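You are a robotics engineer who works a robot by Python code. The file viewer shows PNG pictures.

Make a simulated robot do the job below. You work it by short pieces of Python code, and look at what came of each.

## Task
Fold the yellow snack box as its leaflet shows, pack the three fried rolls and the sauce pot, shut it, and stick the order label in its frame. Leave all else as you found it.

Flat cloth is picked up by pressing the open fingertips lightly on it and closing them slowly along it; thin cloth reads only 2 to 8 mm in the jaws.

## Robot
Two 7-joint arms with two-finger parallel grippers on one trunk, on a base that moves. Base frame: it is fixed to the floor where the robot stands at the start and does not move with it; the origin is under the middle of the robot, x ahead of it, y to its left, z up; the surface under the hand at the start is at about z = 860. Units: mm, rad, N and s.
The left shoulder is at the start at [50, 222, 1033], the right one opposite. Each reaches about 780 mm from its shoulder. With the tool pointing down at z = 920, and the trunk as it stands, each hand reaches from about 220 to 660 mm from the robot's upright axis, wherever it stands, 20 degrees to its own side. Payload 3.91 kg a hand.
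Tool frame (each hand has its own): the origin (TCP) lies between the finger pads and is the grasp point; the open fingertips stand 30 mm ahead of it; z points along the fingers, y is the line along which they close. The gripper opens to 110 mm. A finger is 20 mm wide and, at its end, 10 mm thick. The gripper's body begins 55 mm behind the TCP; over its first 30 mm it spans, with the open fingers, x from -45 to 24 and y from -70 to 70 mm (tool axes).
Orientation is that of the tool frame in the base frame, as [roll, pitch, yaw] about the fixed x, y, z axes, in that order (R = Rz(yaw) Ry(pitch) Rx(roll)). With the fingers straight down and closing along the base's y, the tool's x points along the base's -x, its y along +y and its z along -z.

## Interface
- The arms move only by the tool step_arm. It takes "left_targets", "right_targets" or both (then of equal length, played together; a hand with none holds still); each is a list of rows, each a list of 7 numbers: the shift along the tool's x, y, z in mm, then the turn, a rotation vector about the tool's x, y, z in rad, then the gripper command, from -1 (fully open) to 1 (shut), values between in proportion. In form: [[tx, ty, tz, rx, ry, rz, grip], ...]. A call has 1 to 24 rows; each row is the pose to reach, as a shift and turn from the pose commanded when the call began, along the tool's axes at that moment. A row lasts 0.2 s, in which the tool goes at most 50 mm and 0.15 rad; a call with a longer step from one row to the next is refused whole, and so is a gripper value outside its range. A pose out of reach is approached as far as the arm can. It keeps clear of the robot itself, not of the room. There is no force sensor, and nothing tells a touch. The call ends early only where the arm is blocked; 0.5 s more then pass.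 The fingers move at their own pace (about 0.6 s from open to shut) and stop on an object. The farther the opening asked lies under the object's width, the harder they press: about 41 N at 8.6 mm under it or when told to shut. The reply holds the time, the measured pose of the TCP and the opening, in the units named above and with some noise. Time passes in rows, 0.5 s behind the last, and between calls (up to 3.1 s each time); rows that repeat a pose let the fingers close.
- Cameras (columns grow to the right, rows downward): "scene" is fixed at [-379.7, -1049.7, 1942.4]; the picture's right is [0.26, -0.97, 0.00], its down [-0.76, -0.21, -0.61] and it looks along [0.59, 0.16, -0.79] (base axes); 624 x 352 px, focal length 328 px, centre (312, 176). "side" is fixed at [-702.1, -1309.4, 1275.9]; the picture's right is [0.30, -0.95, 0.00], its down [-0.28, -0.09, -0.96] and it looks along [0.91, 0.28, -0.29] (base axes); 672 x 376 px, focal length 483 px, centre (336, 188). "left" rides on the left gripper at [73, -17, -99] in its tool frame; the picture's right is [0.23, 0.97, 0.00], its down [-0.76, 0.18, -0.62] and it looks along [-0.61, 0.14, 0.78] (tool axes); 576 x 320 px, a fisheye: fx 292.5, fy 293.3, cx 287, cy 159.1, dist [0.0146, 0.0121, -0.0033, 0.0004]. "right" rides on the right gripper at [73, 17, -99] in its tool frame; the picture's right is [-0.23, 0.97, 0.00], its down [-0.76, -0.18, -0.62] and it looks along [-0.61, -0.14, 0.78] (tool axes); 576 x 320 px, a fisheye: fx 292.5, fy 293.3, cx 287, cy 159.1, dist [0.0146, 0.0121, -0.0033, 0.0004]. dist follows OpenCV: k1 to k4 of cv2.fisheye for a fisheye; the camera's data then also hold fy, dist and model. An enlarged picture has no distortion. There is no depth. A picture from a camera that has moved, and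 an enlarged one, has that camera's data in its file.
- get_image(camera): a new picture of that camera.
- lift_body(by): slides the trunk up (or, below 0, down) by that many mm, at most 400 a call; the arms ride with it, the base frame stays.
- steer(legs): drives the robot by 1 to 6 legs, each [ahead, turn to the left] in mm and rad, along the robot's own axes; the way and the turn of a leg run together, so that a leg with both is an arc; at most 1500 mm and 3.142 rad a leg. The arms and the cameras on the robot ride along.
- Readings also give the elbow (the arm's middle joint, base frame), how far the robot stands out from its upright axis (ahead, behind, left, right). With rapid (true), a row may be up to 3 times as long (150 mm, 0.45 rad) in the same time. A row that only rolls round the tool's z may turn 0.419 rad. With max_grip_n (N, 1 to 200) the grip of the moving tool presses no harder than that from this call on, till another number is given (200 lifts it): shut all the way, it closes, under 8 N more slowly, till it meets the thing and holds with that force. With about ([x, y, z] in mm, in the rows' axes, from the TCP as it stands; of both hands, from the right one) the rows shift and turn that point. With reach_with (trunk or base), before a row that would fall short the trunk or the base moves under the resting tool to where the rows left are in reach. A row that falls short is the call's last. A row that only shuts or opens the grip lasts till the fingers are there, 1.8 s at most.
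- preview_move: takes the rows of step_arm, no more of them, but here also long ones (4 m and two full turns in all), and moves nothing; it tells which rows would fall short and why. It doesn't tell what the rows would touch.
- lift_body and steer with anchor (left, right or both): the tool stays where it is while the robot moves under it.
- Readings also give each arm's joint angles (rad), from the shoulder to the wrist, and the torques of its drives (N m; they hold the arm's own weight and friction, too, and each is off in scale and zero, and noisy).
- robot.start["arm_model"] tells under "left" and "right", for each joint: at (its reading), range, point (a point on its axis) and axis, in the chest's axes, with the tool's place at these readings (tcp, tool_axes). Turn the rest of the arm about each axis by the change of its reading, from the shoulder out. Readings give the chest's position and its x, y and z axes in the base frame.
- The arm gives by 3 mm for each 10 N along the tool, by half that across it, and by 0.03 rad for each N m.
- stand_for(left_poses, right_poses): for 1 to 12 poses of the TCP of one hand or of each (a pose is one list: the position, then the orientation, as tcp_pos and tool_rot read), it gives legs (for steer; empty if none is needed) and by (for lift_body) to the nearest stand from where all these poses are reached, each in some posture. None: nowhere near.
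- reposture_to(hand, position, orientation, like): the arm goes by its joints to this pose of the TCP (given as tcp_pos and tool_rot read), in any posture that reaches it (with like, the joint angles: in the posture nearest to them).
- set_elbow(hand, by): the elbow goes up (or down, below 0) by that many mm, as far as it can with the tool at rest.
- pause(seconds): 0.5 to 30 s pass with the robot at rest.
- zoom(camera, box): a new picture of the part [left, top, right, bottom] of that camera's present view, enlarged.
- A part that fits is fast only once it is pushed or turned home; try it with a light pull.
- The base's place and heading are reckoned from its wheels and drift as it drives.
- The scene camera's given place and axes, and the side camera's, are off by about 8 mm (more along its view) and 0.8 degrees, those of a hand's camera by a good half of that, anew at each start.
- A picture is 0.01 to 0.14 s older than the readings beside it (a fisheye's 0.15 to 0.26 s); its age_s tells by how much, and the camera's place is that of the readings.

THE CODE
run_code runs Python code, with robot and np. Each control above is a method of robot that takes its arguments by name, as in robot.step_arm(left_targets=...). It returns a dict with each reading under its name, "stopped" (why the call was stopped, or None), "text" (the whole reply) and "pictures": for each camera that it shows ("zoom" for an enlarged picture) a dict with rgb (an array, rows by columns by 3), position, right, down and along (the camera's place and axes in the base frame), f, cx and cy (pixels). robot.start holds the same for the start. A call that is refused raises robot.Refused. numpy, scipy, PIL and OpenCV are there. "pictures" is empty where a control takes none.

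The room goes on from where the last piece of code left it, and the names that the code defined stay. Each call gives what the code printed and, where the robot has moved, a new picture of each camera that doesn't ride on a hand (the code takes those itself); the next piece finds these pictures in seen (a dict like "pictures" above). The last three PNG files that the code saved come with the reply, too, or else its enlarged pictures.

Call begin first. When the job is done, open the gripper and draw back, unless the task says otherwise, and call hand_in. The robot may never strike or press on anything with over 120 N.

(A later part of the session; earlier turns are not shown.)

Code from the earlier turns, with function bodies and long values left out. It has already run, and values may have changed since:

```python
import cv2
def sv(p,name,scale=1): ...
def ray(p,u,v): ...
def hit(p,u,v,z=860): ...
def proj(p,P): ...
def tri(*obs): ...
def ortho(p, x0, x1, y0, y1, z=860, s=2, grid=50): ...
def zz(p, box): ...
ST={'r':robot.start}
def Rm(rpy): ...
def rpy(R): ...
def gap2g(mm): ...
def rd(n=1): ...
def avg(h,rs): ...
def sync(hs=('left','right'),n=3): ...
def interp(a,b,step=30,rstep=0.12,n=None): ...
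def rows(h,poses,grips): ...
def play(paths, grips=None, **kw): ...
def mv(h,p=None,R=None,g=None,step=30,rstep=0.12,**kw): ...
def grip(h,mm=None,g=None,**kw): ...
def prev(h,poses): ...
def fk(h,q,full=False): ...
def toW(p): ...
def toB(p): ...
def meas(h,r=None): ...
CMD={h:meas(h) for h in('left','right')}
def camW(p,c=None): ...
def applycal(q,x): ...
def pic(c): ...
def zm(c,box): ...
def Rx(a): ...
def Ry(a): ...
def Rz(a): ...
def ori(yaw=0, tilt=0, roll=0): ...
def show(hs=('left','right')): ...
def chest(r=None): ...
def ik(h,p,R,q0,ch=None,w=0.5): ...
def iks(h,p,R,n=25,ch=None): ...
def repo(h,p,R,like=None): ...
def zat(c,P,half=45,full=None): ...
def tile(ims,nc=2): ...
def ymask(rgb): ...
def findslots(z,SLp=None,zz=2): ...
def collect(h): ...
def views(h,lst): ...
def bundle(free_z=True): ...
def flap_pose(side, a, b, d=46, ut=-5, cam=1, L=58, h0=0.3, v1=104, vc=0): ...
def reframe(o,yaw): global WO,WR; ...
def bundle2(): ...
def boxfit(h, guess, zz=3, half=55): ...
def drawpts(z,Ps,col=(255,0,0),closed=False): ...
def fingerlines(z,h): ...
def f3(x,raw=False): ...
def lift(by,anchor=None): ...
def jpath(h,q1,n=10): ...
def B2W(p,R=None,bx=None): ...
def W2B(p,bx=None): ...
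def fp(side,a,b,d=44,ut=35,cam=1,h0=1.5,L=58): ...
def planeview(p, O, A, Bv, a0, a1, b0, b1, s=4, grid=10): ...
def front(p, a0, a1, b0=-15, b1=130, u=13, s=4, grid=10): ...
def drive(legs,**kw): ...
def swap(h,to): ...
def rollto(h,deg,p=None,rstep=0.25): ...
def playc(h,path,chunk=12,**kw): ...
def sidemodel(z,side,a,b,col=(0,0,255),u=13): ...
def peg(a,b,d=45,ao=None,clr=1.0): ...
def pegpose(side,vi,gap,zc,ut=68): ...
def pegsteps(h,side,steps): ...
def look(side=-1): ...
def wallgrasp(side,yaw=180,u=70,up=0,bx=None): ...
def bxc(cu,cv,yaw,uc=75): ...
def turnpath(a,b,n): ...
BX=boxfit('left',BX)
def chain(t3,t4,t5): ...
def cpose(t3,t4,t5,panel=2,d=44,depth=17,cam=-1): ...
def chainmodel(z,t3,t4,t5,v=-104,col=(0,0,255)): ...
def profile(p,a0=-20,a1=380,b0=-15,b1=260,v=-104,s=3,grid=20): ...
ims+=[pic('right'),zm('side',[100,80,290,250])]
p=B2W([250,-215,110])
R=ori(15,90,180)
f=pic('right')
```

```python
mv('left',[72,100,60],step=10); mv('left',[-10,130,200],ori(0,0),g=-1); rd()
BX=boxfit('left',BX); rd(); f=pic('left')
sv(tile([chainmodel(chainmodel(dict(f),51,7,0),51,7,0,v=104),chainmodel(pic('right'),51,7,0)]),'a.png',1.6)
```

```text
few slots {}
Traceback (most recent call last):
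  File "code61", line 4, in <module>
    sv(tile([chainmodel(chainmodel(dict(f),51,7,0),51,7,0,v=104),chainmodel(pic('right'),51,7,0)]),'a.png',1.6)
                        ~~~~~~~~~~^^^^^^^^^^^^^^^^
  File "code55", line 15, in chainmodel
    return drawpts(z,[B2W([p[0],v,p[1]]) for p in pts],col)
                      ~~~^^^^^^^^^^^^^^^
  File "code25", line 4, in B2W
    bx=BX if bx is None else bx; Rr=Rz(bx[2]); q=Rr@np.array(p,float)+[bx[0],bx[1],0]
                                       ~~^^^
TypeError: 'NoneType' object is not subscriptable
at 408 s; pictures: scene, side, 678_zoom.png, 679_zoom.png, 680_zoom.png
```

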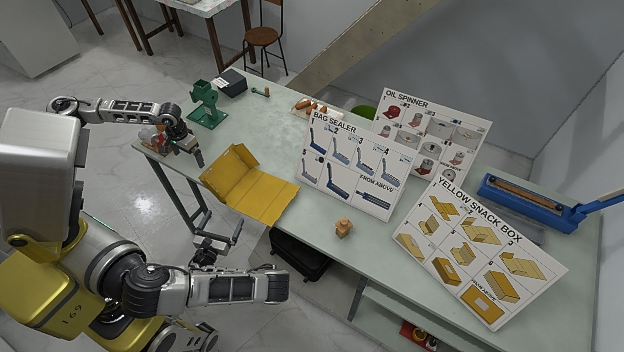

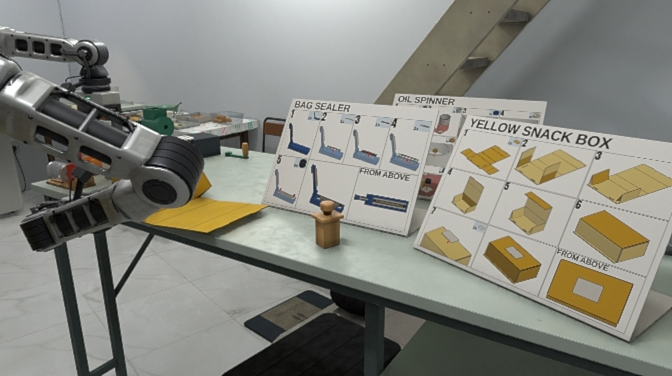

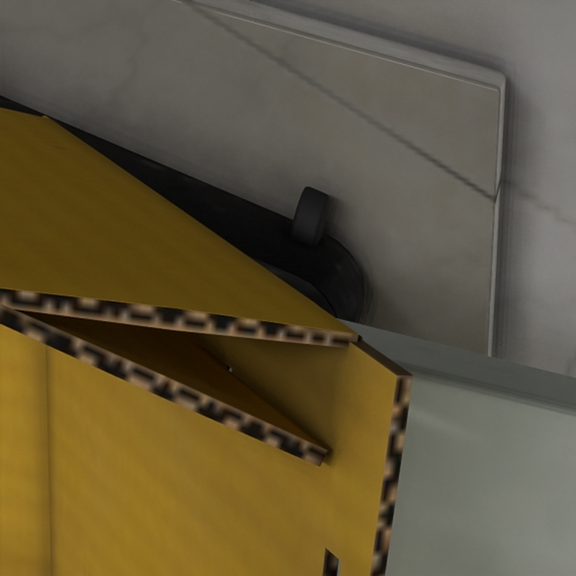

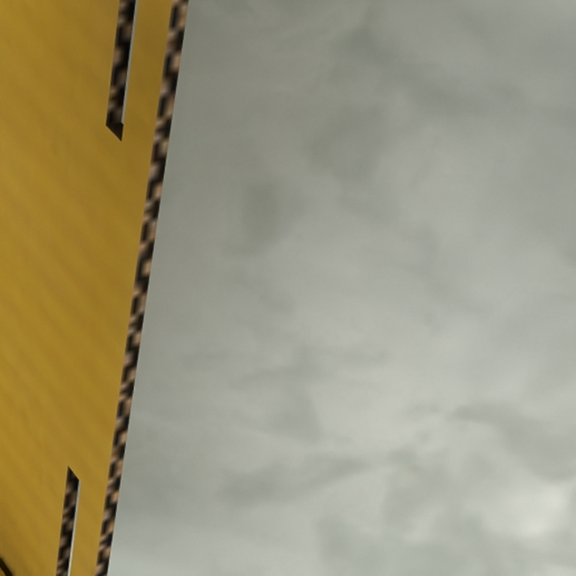

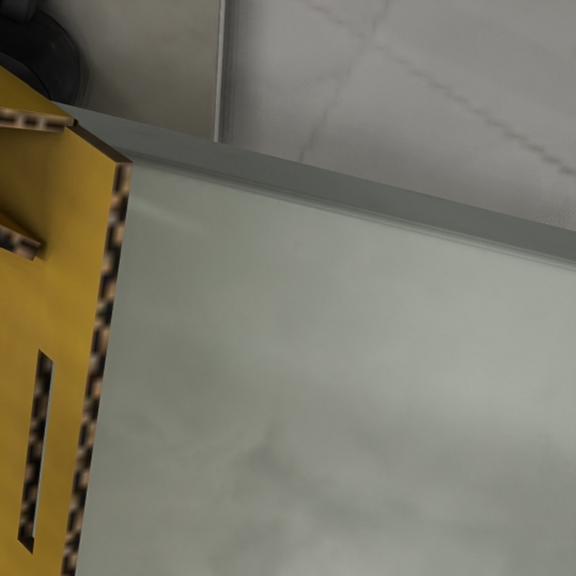

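```python
BX=np.array([78.1,143,-89.8])
fl=pic('left'); fr=pic('right'); z=zm('scene',[185,130,315,235])
sv(planeview(z,B2W([0,0,3]),Rz(BX[2])@[1,0,0],Rz(BX[2])@[0,1,0],-10,390,-130,130,s=3.5,grid=10),'a.png')
sv(tile([profile(fr,0,400,-15,130,s=3.5,grid=10)],1),'b.png')
sv(tile([fl,fr]),'c.png',1.4)
```

```text
at 408 s; pictures: a.png, b.png, c.png
```

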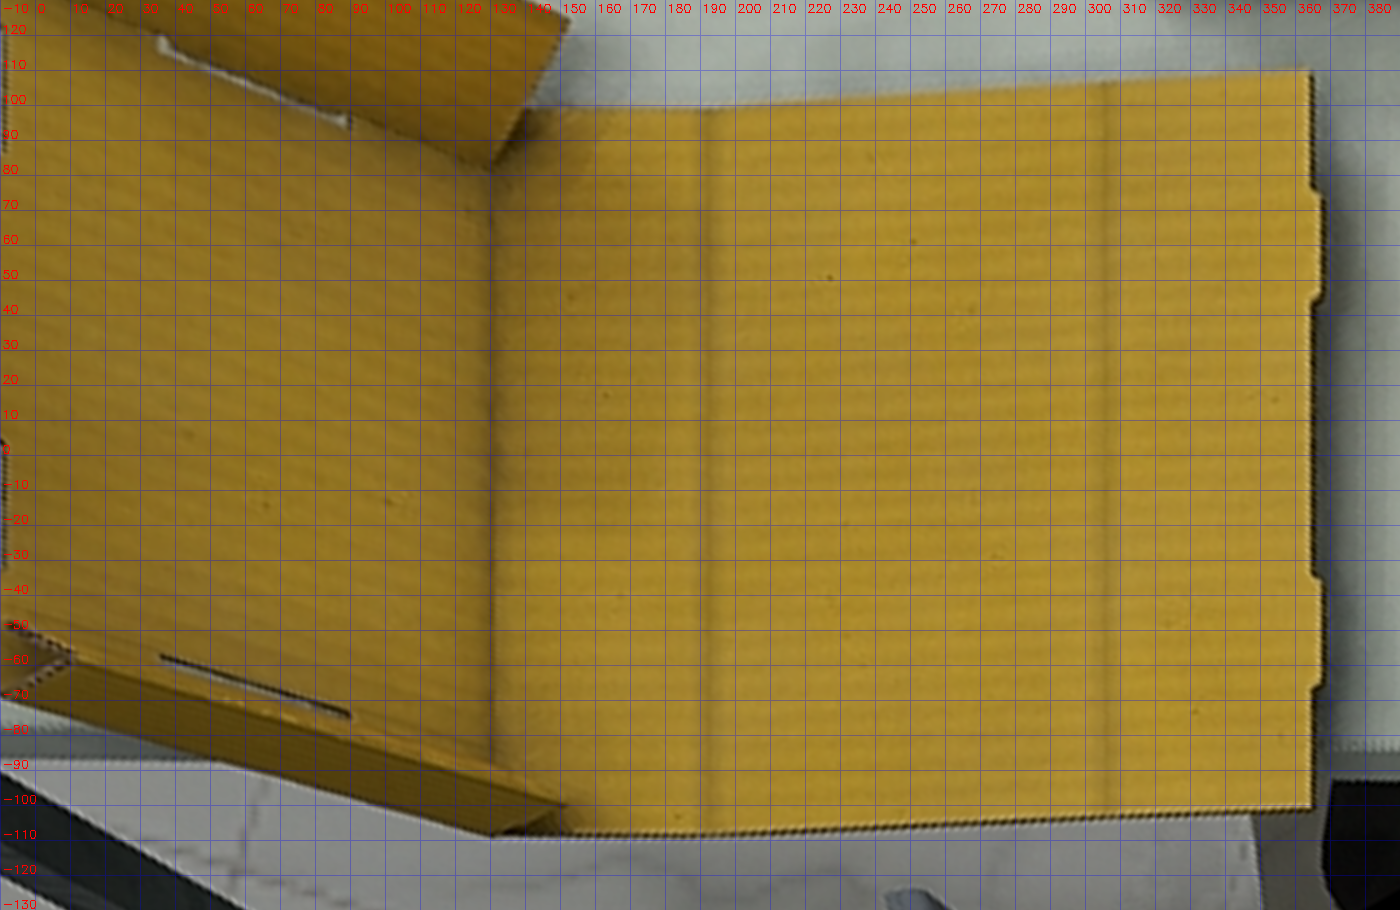

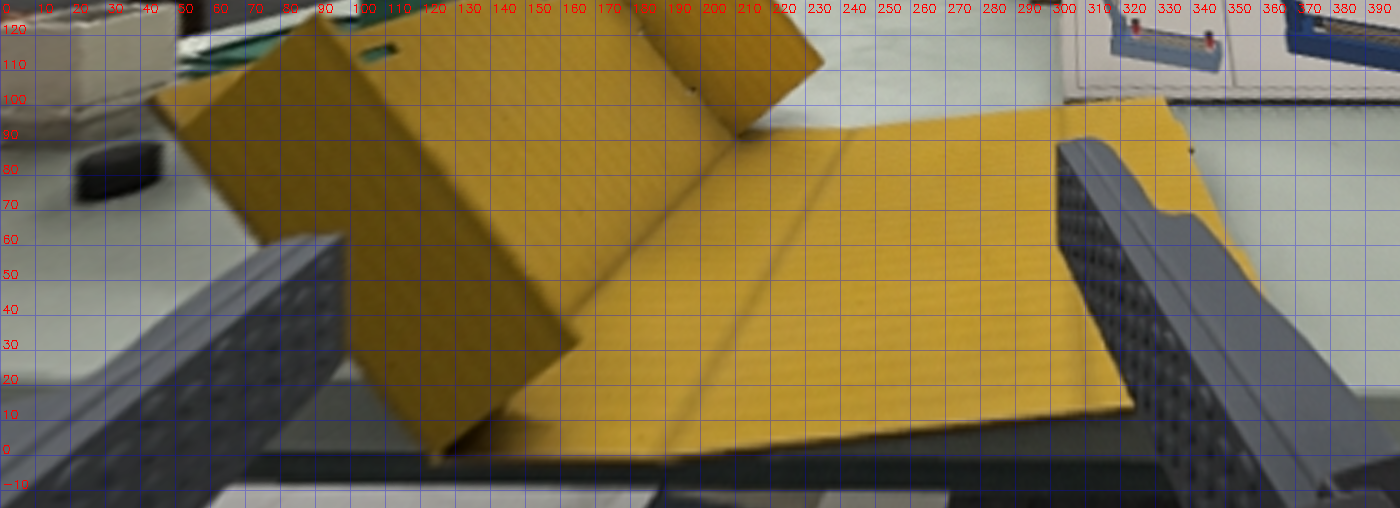

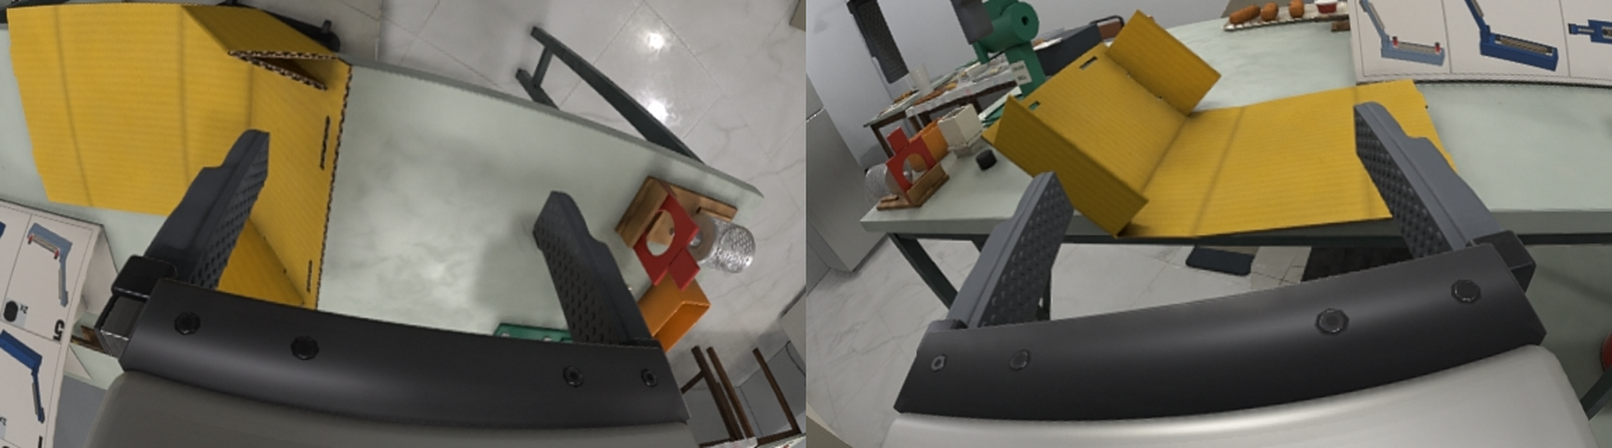

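```python
def dn(al,r=95):
    a=np.radians(al); return np.array([72,12.5+r*np.cos(a)-1.5*np.sin(a)-10,1.5+r*np.sin(a)+1.5*np.cos(a)+30]),ori(0,0)
mv('left',dn(56)[0]+[0,0,70],g=1); mv('left',*dn(58),step=12)
playc('left',[dn(a) for a in np.arange(56,1,-3)],20); mv('left',[72,97.5,27],step=2); rd(); show()
z=zm('scene',[185,115,315,215]); fr=pic('right')
sv(tile([z,pic('left'),chainmodel(fr,51,7,0)]),'a.png',1.4)
```

```text
left p [71.1 99.1 33. ] err [-0.9  1.6  6. ] rot err [ 0.2 -0.1 -0.2] gap 0.0 q [1.39, 0.16, -1.85, 0.83, -1.5, 1.23, -2.47] elb [-151.5  252.4  316.7]
right p [-135.6 -109.9  110.8] err [0.4 0.5 0.8] rot err [-0.2  0.  -0.1] gap 110.2 q [0.94, 0.76, -2.15, 2.21, -1.06, -1.58, -1.2] elb [-257.5 -410.5  236.1]
t 417.3 chest [-492.2   -1.6  377. ] head -0.1 out [610.0, 293.0, 321.0, 485.0] stopped None
at 417 s; pictures: scene, side, a.png
```

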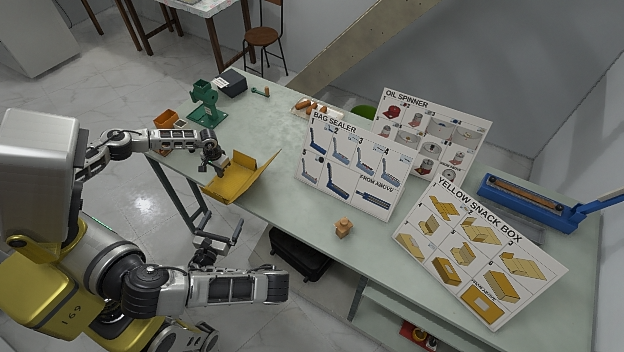

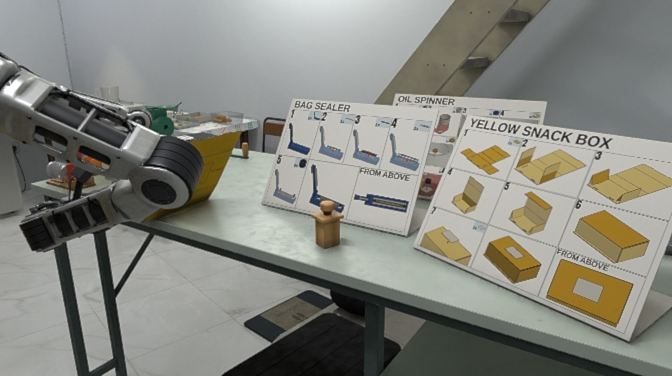

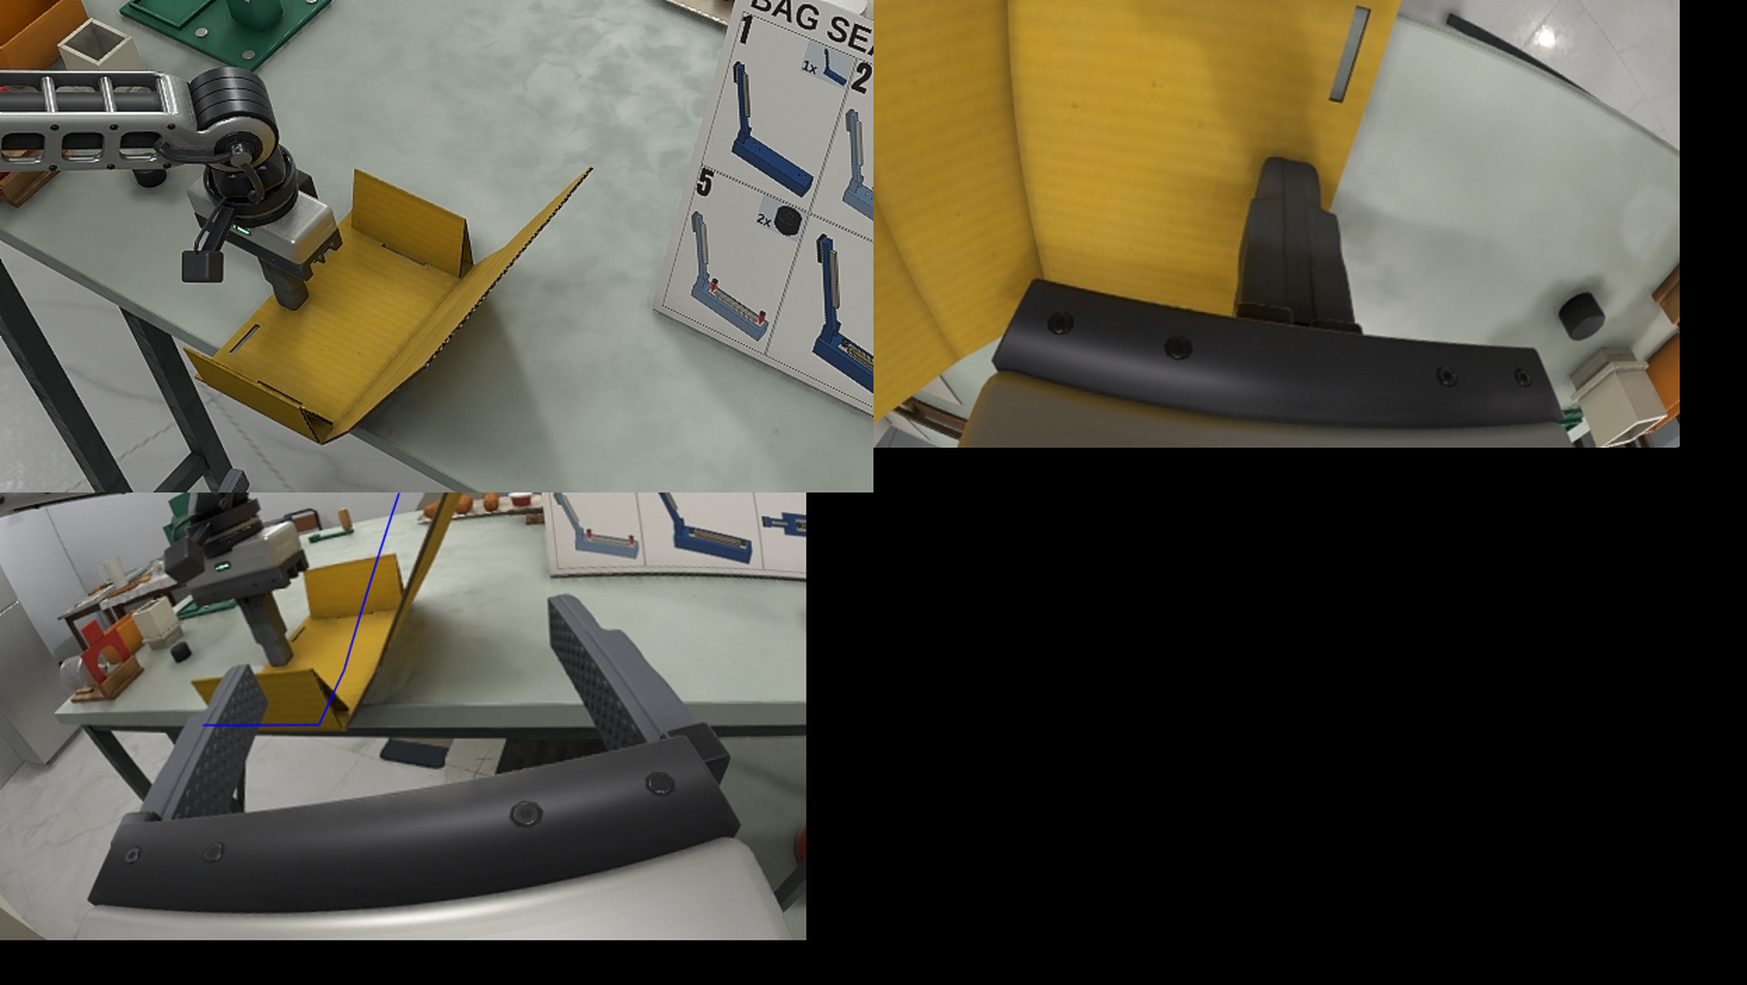

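```python
BX=np.array([78.1,120,-89.8])
z=zm('scene',[190,135,280,212])
a=planeview(z,B2W([0,0,3]),Rz(BX[2])@[1,0,0],Rz(BX[2])@[0,1,0],-20,160,-130,130,s=3.5,grid=10)
b=planeview(pic('left'),B2W([0,0,3]),Rz(BX[2])@[1,0,0],Rz(BX[2])@[0,1,0],-20,160,-130,130,s=3.5,grid=10)
sv(tile([a,b]),'a.png')
sv(profile(zat('right',B2W([130,-104,60]),130),0,300,-15,170,s=4,grid=10),'b.png')
```

```text
at 417 s; pictures: a.png, b.png
```

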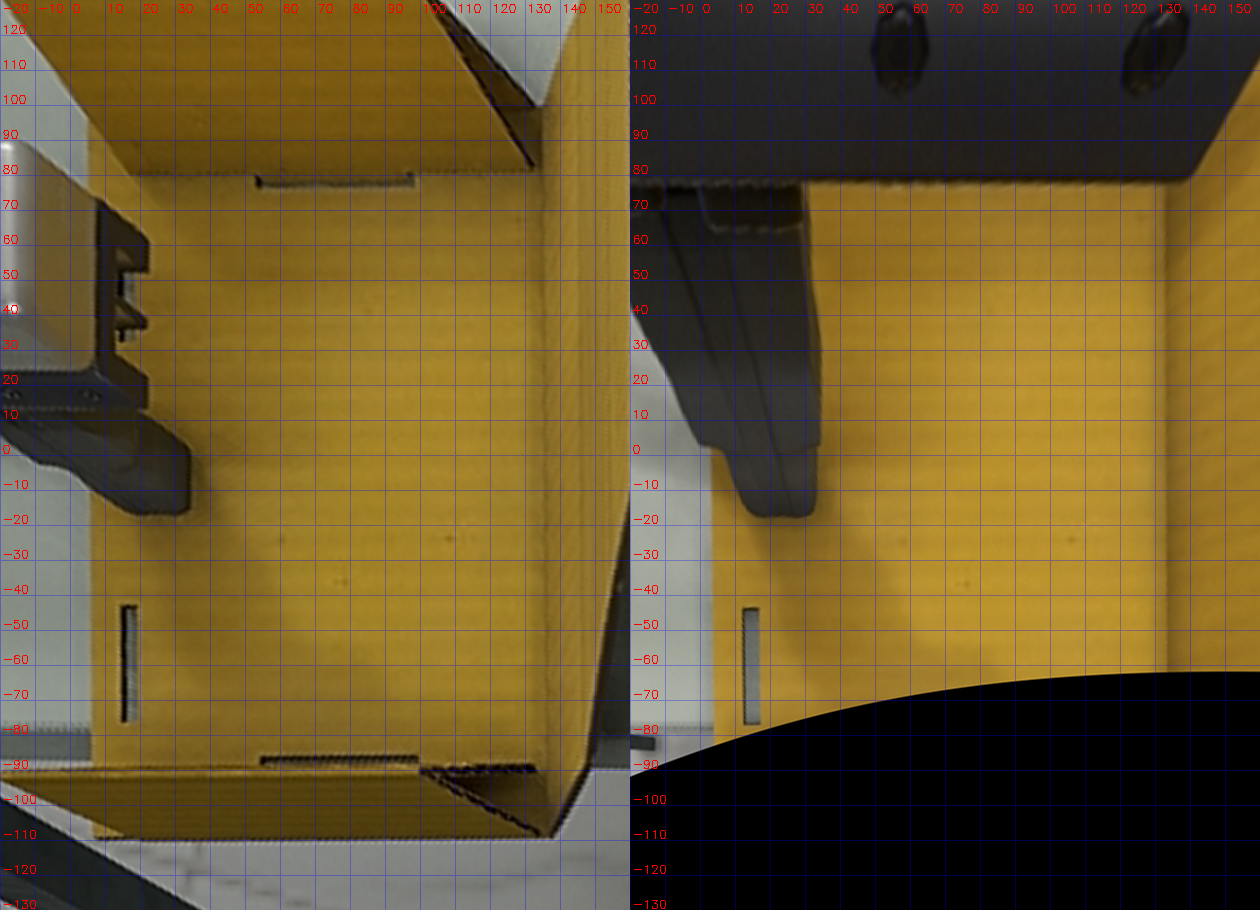

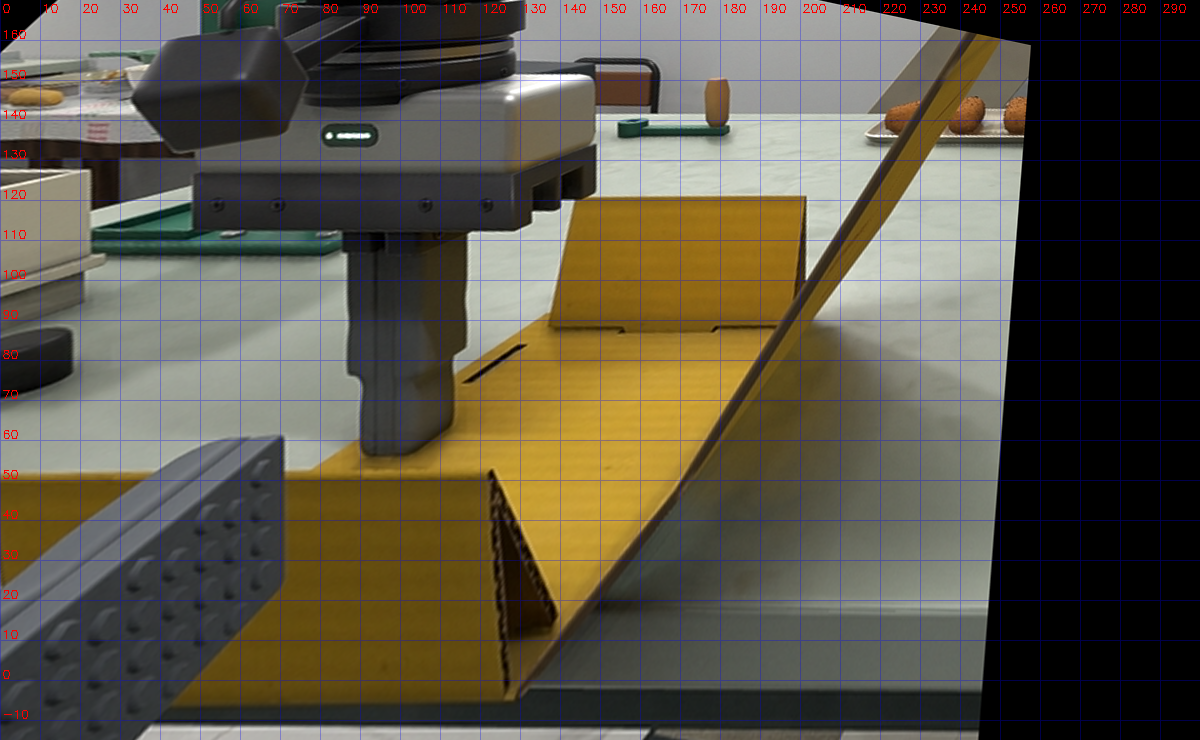

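```python
BX=np.array([73.8,115.7,-89.5])
p,R=cpose(50.6,7.1,0,depth=-45,cam=1)
mv('right',B2W([270,-190,150]),B2W([0,0,0],ori(90,90,180))[1],g=gap2g(36))
pth=rollto('right',212.3,p=p); print(np.abs(pth[-1][1]-R).max())
playc('right',pth); mv('right',*cpose(50.6,7.1,0,depth=-15,cam=1)); rd(); show()
f=pic('right'); z=zat('right',B2W([262,-104,190]),80,f); sv(tile([chainmodel(f,50.6,7.1,0),fingerlines(chainmodel(z,50.6,7.1,0),'right')]),'a.png',1.3)
def s5(t):
    t5=128*t; return 50.6,7.1+21*min(1,t*3),t5
print(prev('right',[cpose(*s5(t),cam=1,depth=18) for t in np.linspace(0,1,15)]))
```

```text
2.8796409701215e-16
left p [71.2 98.9 33. ] err [-0.8  1.4  6. ] rot err [ 0.2 -0.2 -0.1] gap 0.0 q [1.42, 0.15, -1.9, 0.84, -1.45, 1.21, -2.46] elb [-148.9  254.1  321.9]
right p [ -72.5 -142.2  188. ] err [ 0.5  0.8 -0. ] rot err [-0.3  0.2  0.1] gap 36.4 q [0.52, 0.82, -1.31, 2.34, -0.86, -1.4, 2.07] elb [-320.9 -425.5  185.7]
t 427.4 chest [-491.2   -2.   372.7] head -0.1 out [610.0, 293.0, 321.0, 492.0] stopped None
every row is in reach
at 427 s; pictures: scene, side, a.png
```

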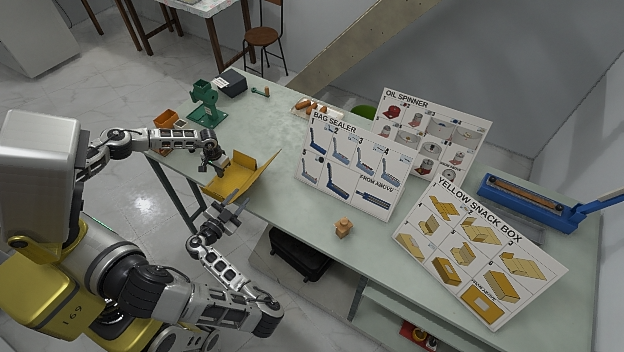

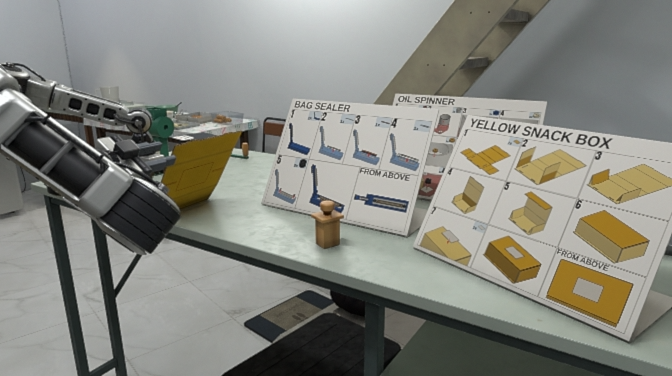

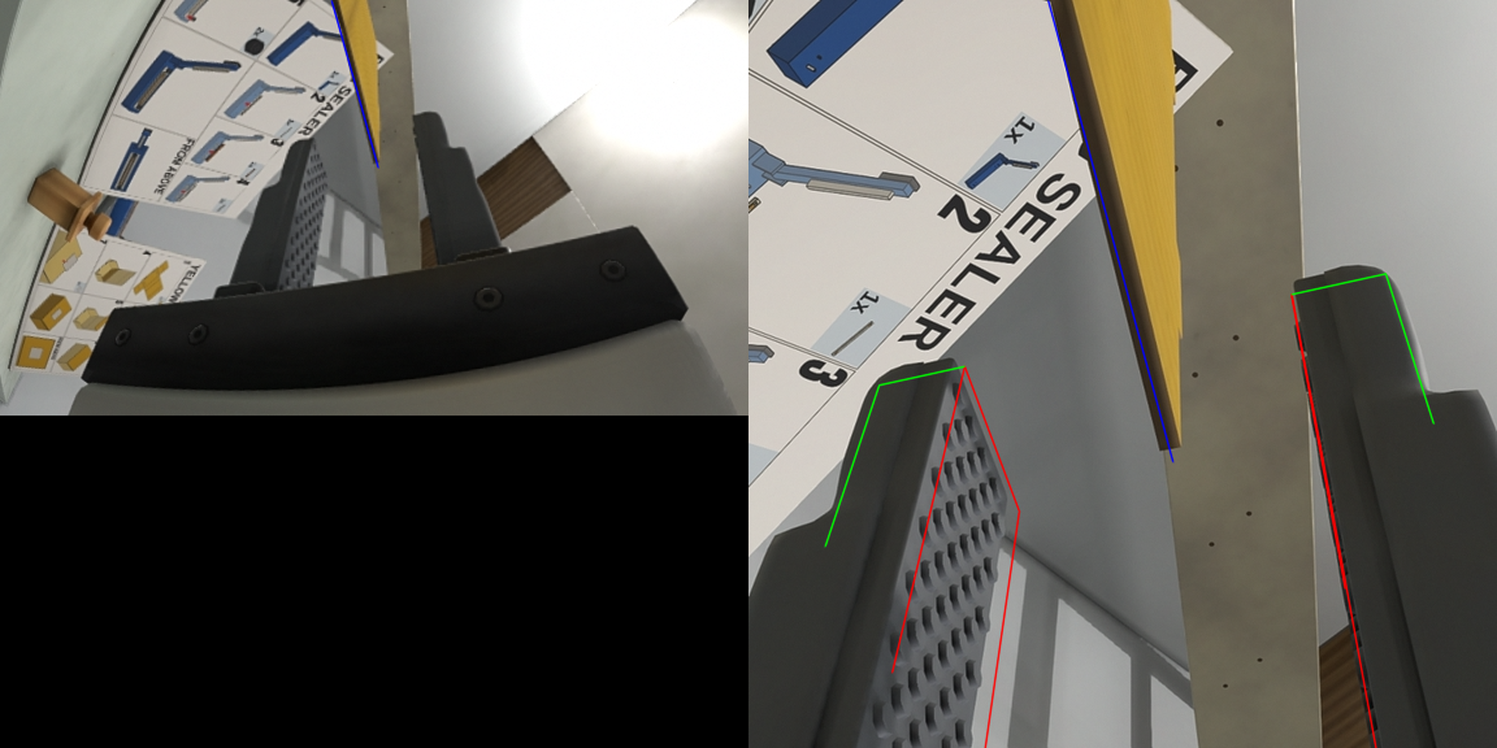

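```python
mv('right',*cpose(50.6,7.1,0,depth=25,cam=1),step=10); grip('right',g=1,max_grip_n=10); show(['right'])
def s5(t):
    t5=130*t; return 50.6,7.1+28*min(1,t*3),t5
playc('right',[cpose(*s5(t),cam=1,depth=25) for t in np.linspace(0,1,37)[1:19]]); rd(); show()
i0=chainmodel(pic('right'),*s5(0.5))
playc('right',[cpose(*s5(t),cam=1,depth=25) for t in np.linspace(0,1,37)[19:]]); rd(2); show()
sv(tile([i0,chainmodel(pic('right'),*s5(1)),zm('scene',[185,115,315,215]),zm('side',[100,100,290,250])]),'a.png',1.3)
```

```text
right p [ -33.4 -139.9  188.3] err [-0.5  2.8  0.3] rot err [0.  0.1 0.3] gap 1.3 q [0.58, 0.79, -1.27, 2.23, -0.78, -1.31, 2.09] elb [-306.  -419.4  187.5]
t 431.8 chest [-491.2   -2.   372.5] head -0.1 out [610.0, 293.0, 321.0, 486.0] stopped None
left p [71.4 98.8 33. ] err [-0.6  1.3  6. ] rot err [ 0.1 -0.2  0.1] gap 0.0 q [1.42, 0.15, -1.9, 0.84, -1.45, 1.21, -2.46] elb [-149.1  252.9  323.4]
right p [-33.3 -24.9 191.9] err [0.7 0.8 1.3] rot err [-0.2 -0.3  0.3] gap 2.4 q [0.98, 0.39, -1.68, 2.03, -0.64, -1.69, 0.55] elb [-201.1 -314.8  213. ]
t 436.8 chest [-491.6   -2.   373. ] head -0.1 out [610.0, 293.0, 321.0, 372.0] stopped None
left p [71.5 98.7 33. ] err [-0.5  1.2  6. ] rot err [ 0.1 -0.2  0.1] gap 0.0 q [1.41, 0.15, -1.9, 0.84, -1.45, 1.21, -2.46] elb [-148.   252.   318.4]
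right p [-32.9 -27.8 144.9] err [1.  0.6 1.5] rot err [-0.5 -0.5  0.2] gap 2.4 q [1.17, 0.31, -2.02, 1.92, -0.51, -1.8, -0.27] elb [-173.4 -289.4  253.5]
t 442.2 chest [-490.8   -2.   373.1] head -0.1 out [610.0, 293.0, 321.0, 358.0] stopped None
at 442 s; pictures: scene, side, a.png
```

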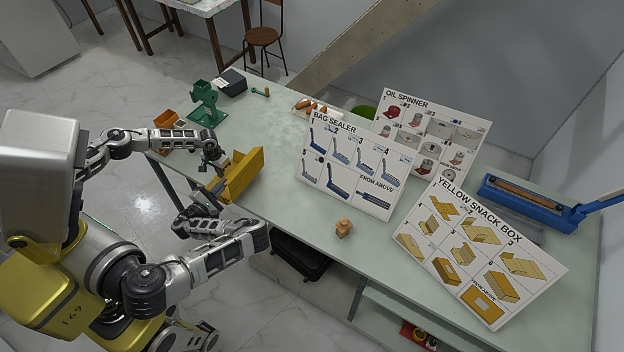

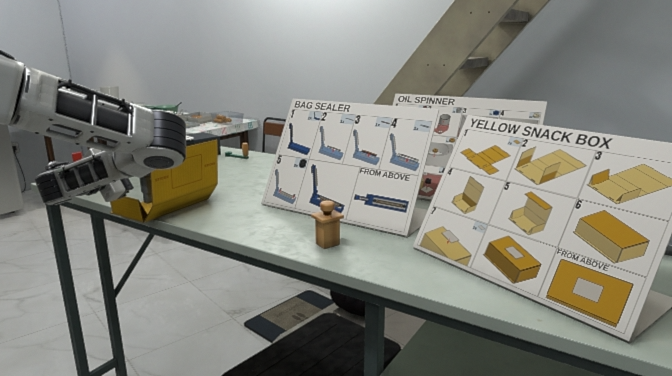

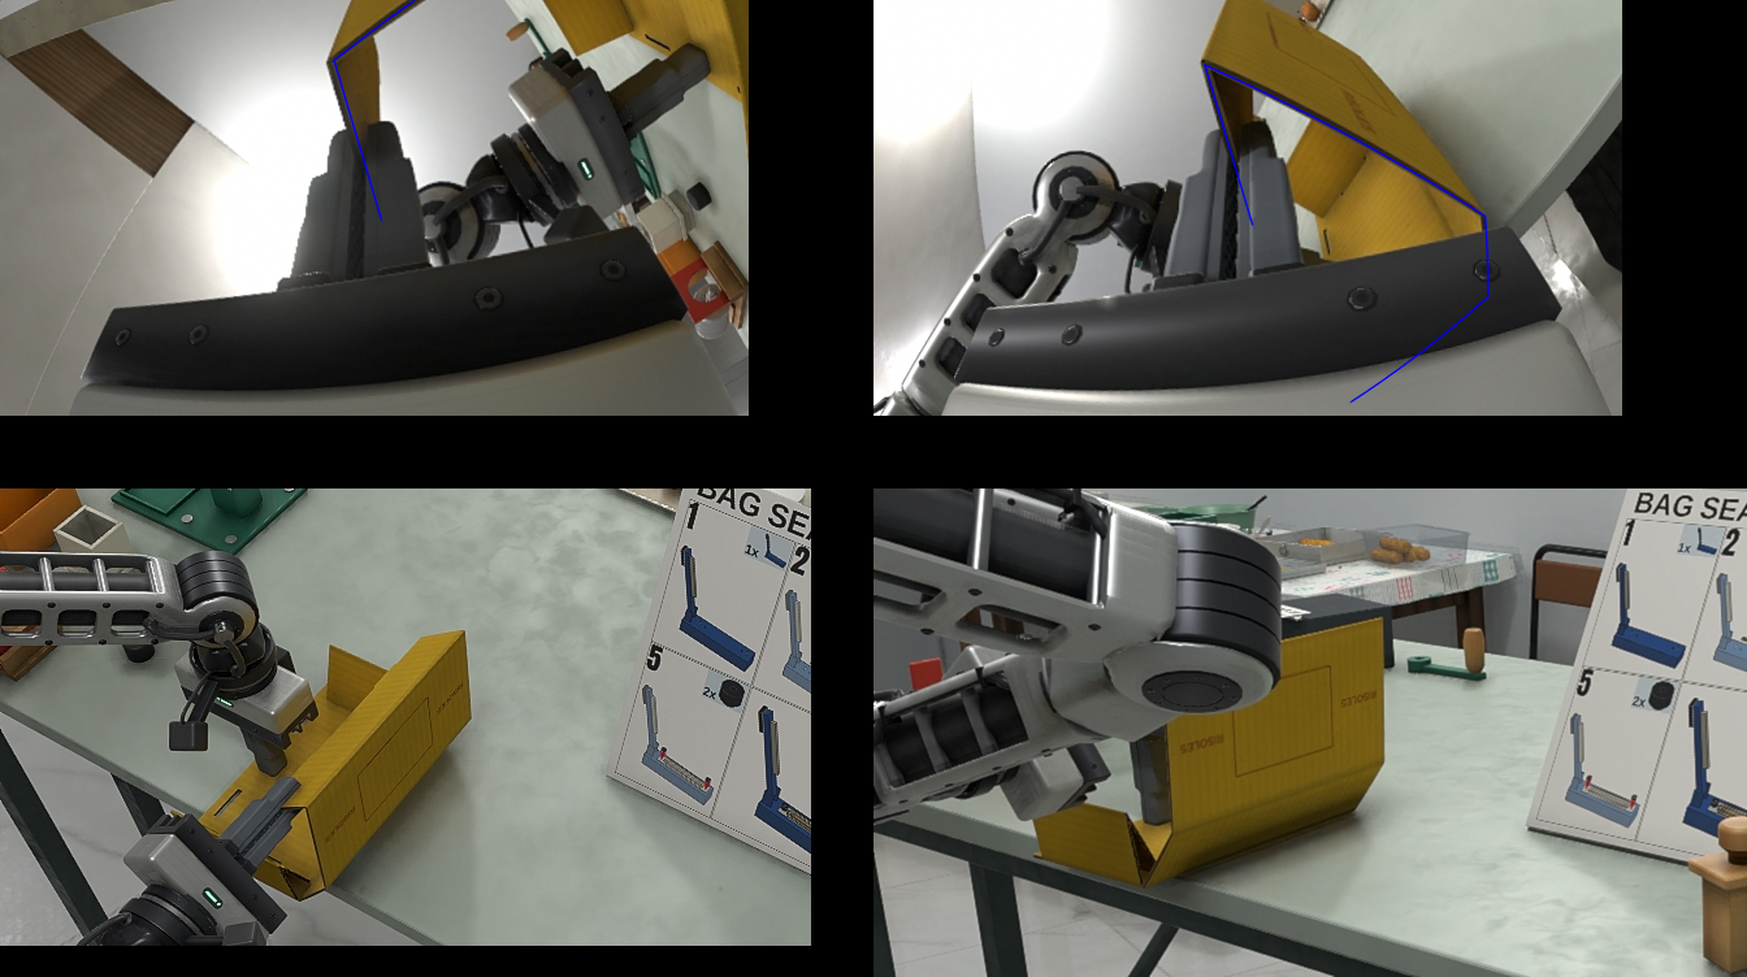

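```python
playc('right',[cpose(50.6+0.4*t,35.1-16*t,130-43*t,cam=1,depth=25) for t in np.linspace(0,1,12)[1:]]); grip('right',50); rd()
mv('right',*cpose(51,19,87,cam=1,depth=-30),step=15); i0=chainmodel(pic('right'),51,19,87)
p=B2W([230,-215,150]); R=ori(10,97,180)
print(prev('right',interp(CMD['right'],(p,R),n=8)))
mv('right',p,R,g=-1); rd(); show(['right'])
f=pic('right'); sv(tile([i0,f]),'b.png',1.3); sv(profile(f,0,300,-15,220,s=3.5,grid=10),'a.png')
```

```text
every row is in reach
right p [-138.7 -116.6  149.2] err [ 0.5 -0.4 -0.8] rot err [-0.3  0.   0.3] gap 109.6 q [0.87, 0.78, -2.05, 2.28, -1.16, -1.66, -1.31] elb [-267.2 -417.   221. ]
t 451.7 chest [-489.6   -3.   373.5] head -0.1 out [610.0, 293.0, 321.0, 487.0] stopped None
at 452 s; pictures: scene, side, b.png, a.png
```

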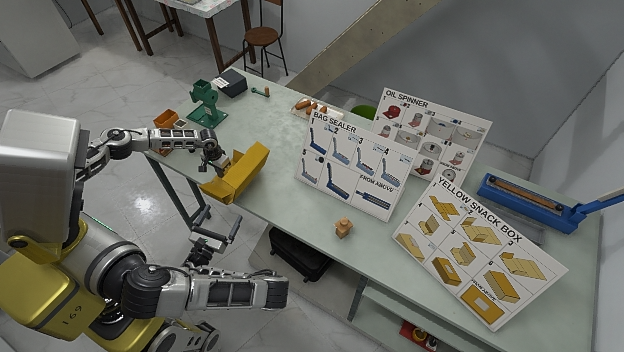

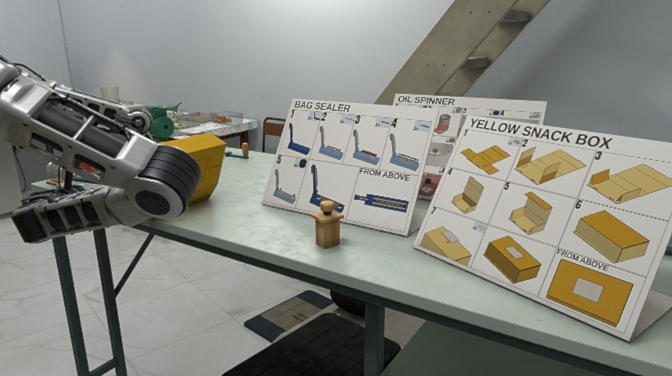

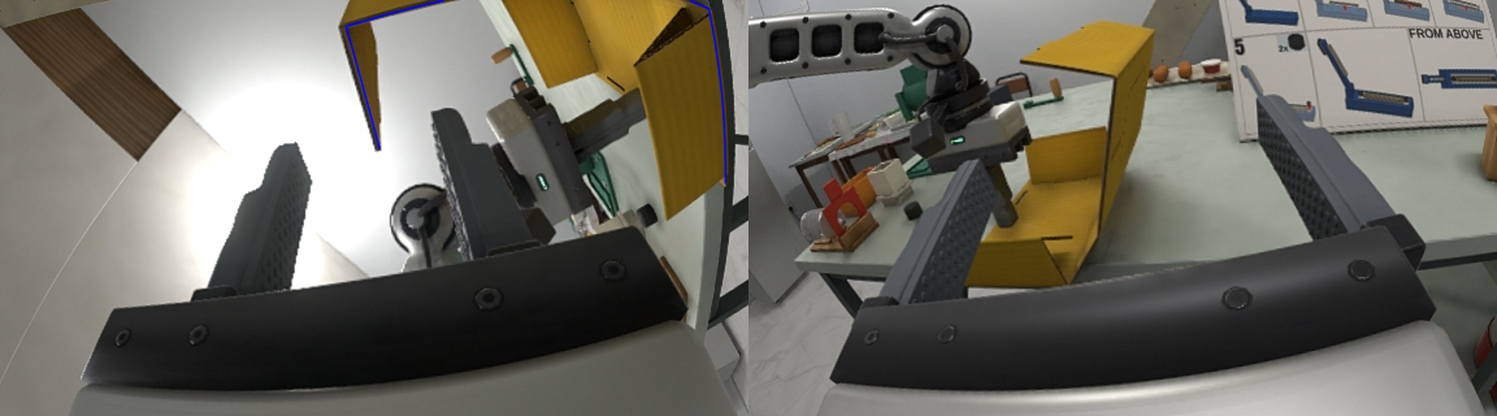

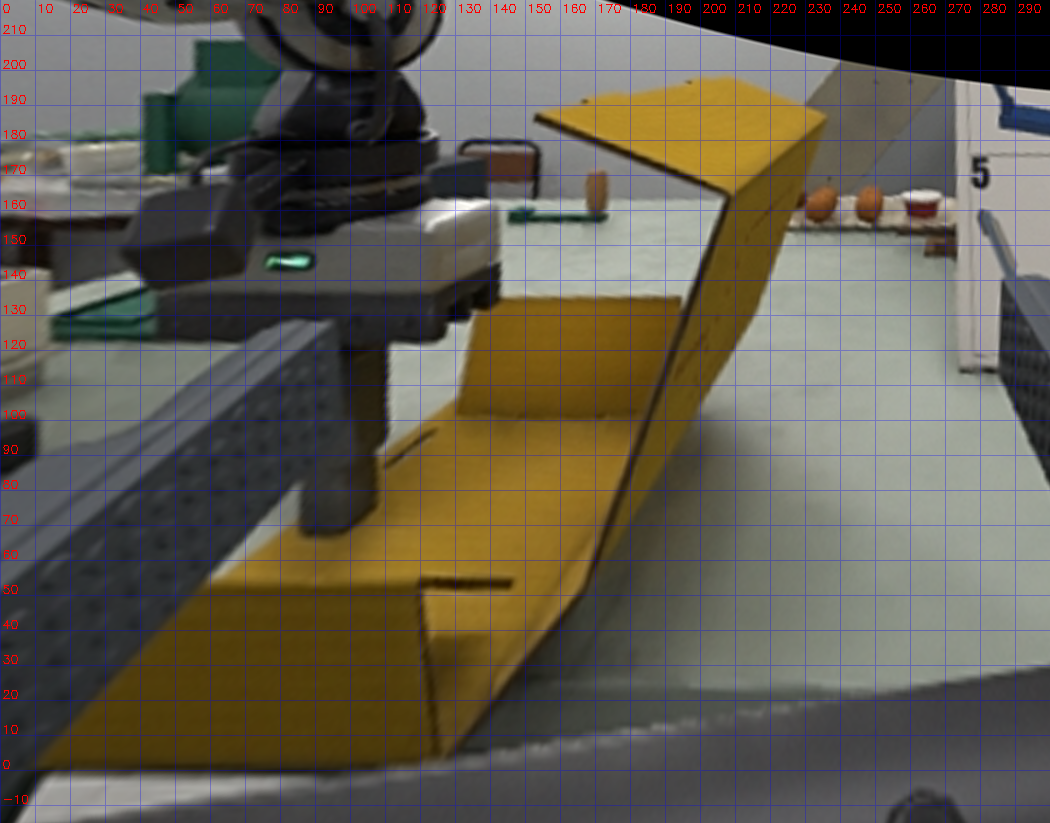

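```python
z=zm('scene',[190,140,280,215]); z2=zat('right',B2W([110,-104,40]),70); z3=zat('right',B2W([70,90,20]),45)
sv(tile([z,pic('left'),z2,z3]),'a.png',1.4); sv(cv2.resize(i0['rgb'][:200,380:],None,fx=4,fy=4,interpolation=cv2.INTER_CUBIC),'b.png')
```

```text
at 452 s; pictures: a.png, b.png
```

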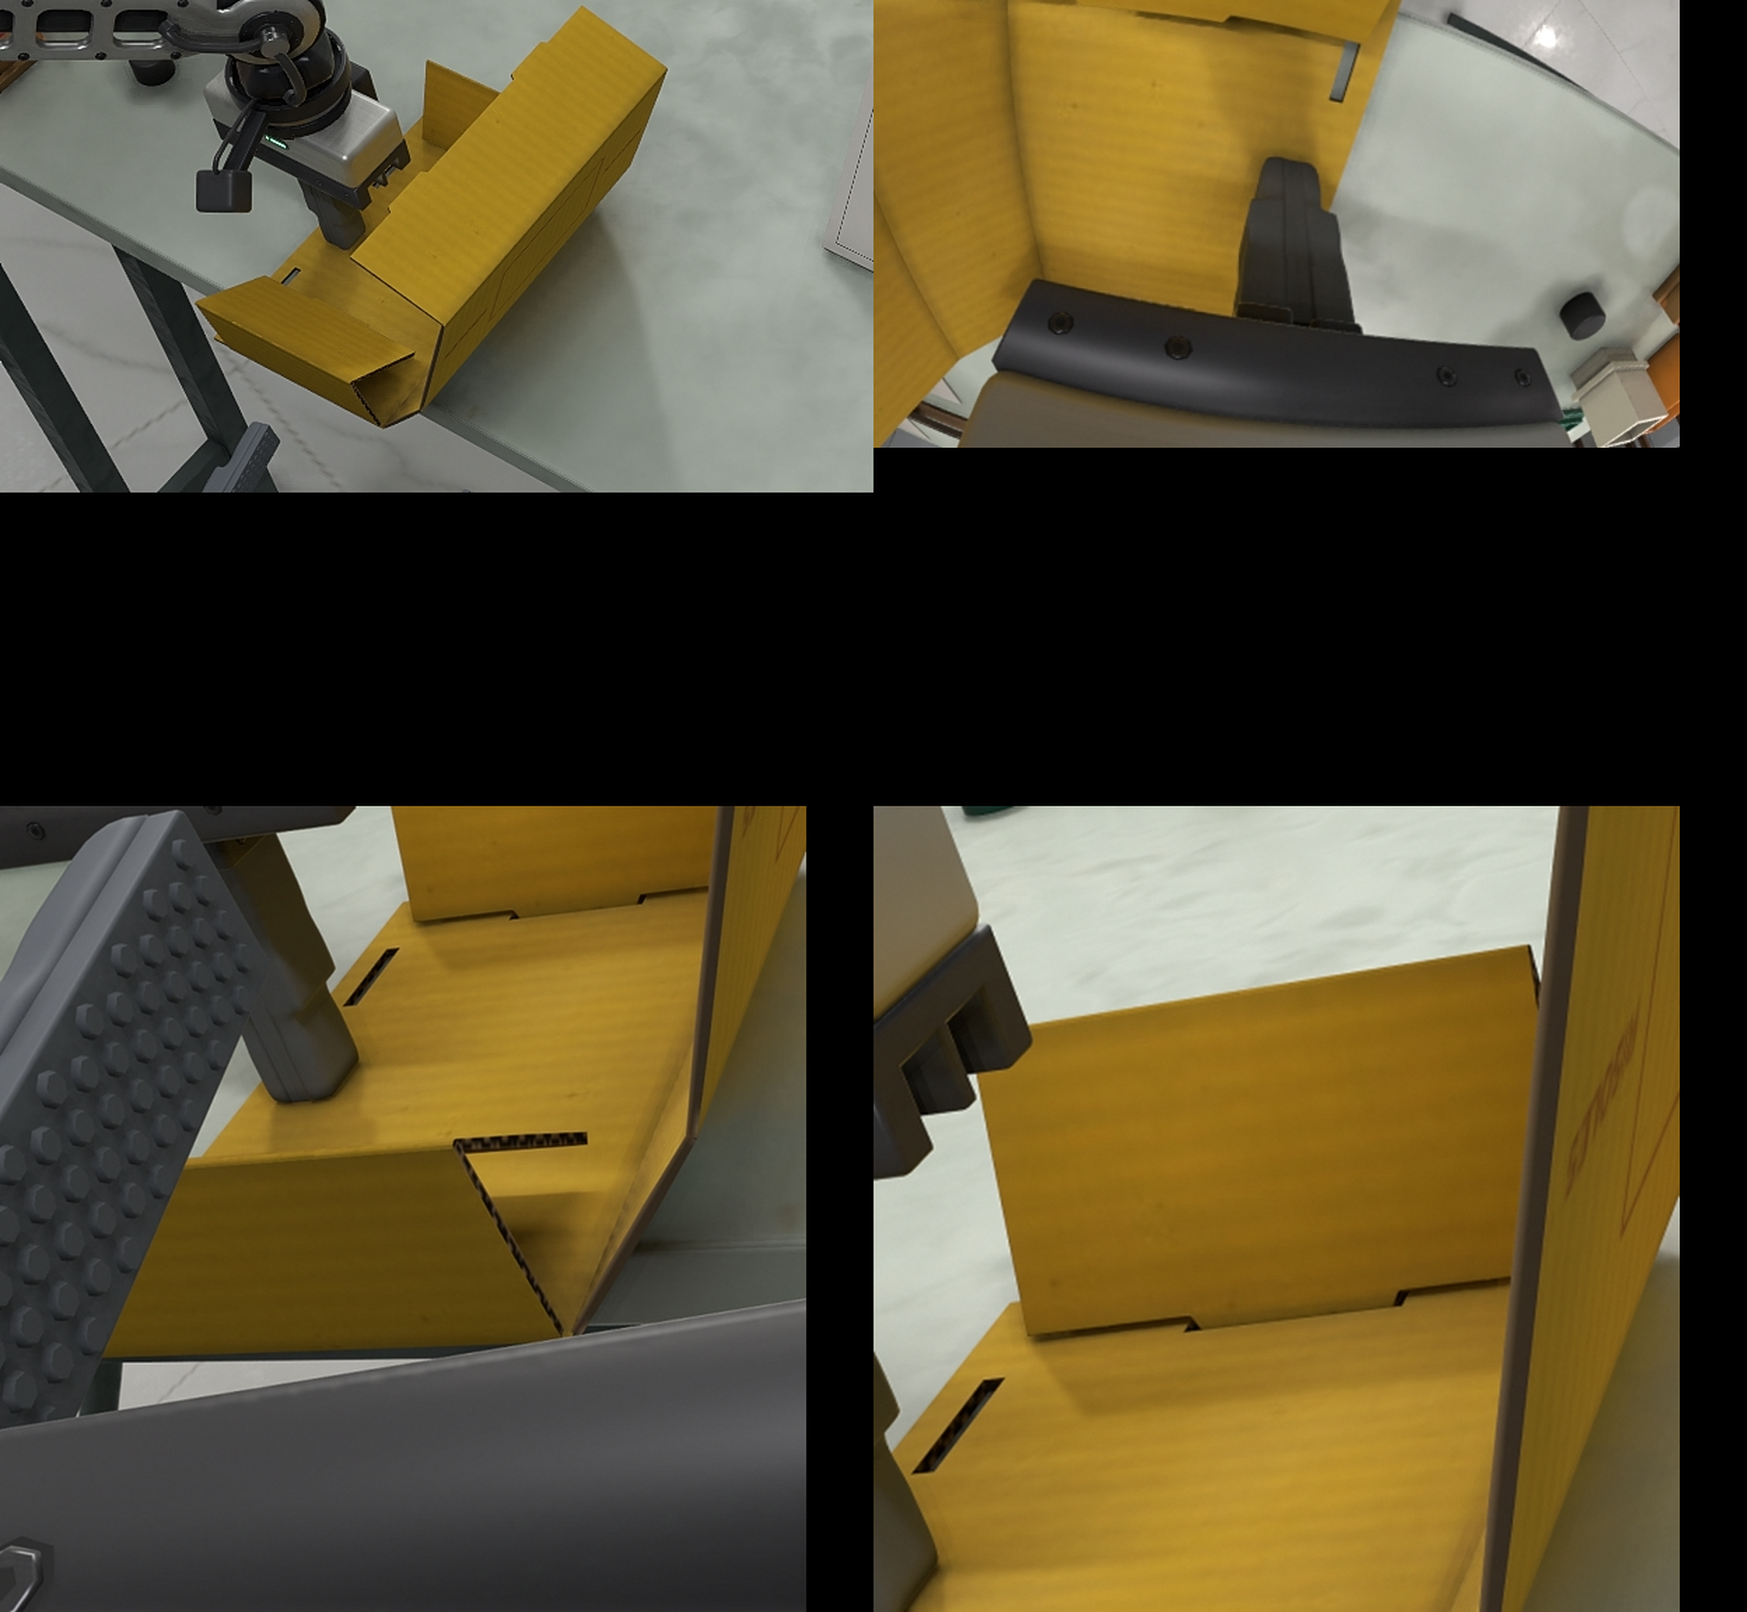

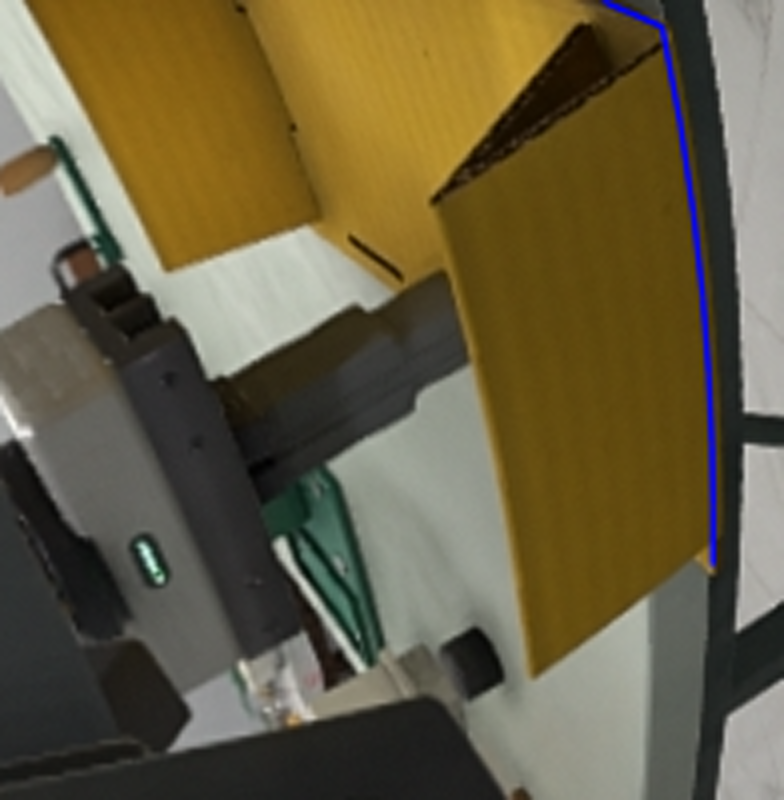

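```python
f=pic('right'); u,v=proj(f,B2W([70,90,25]))[0]; box=[u-30,v-24,u+30,v+24]
A=[zm('right',box)]
for i in range(2):
    ST['r']=robot.pause(seconds=30); A.append(zm('right',box))
sv(tile(A,3),'a.png')
d=np.abs(A[0]['rgb'].astype(int)-A[2]['rgb'].astype(int)).sum(2); sv(np.clip(np.stack([d*2]*3,2),0,255),'b.png')
```

```text
at 512 s; pictures: scene, side, a.png, b.png
```

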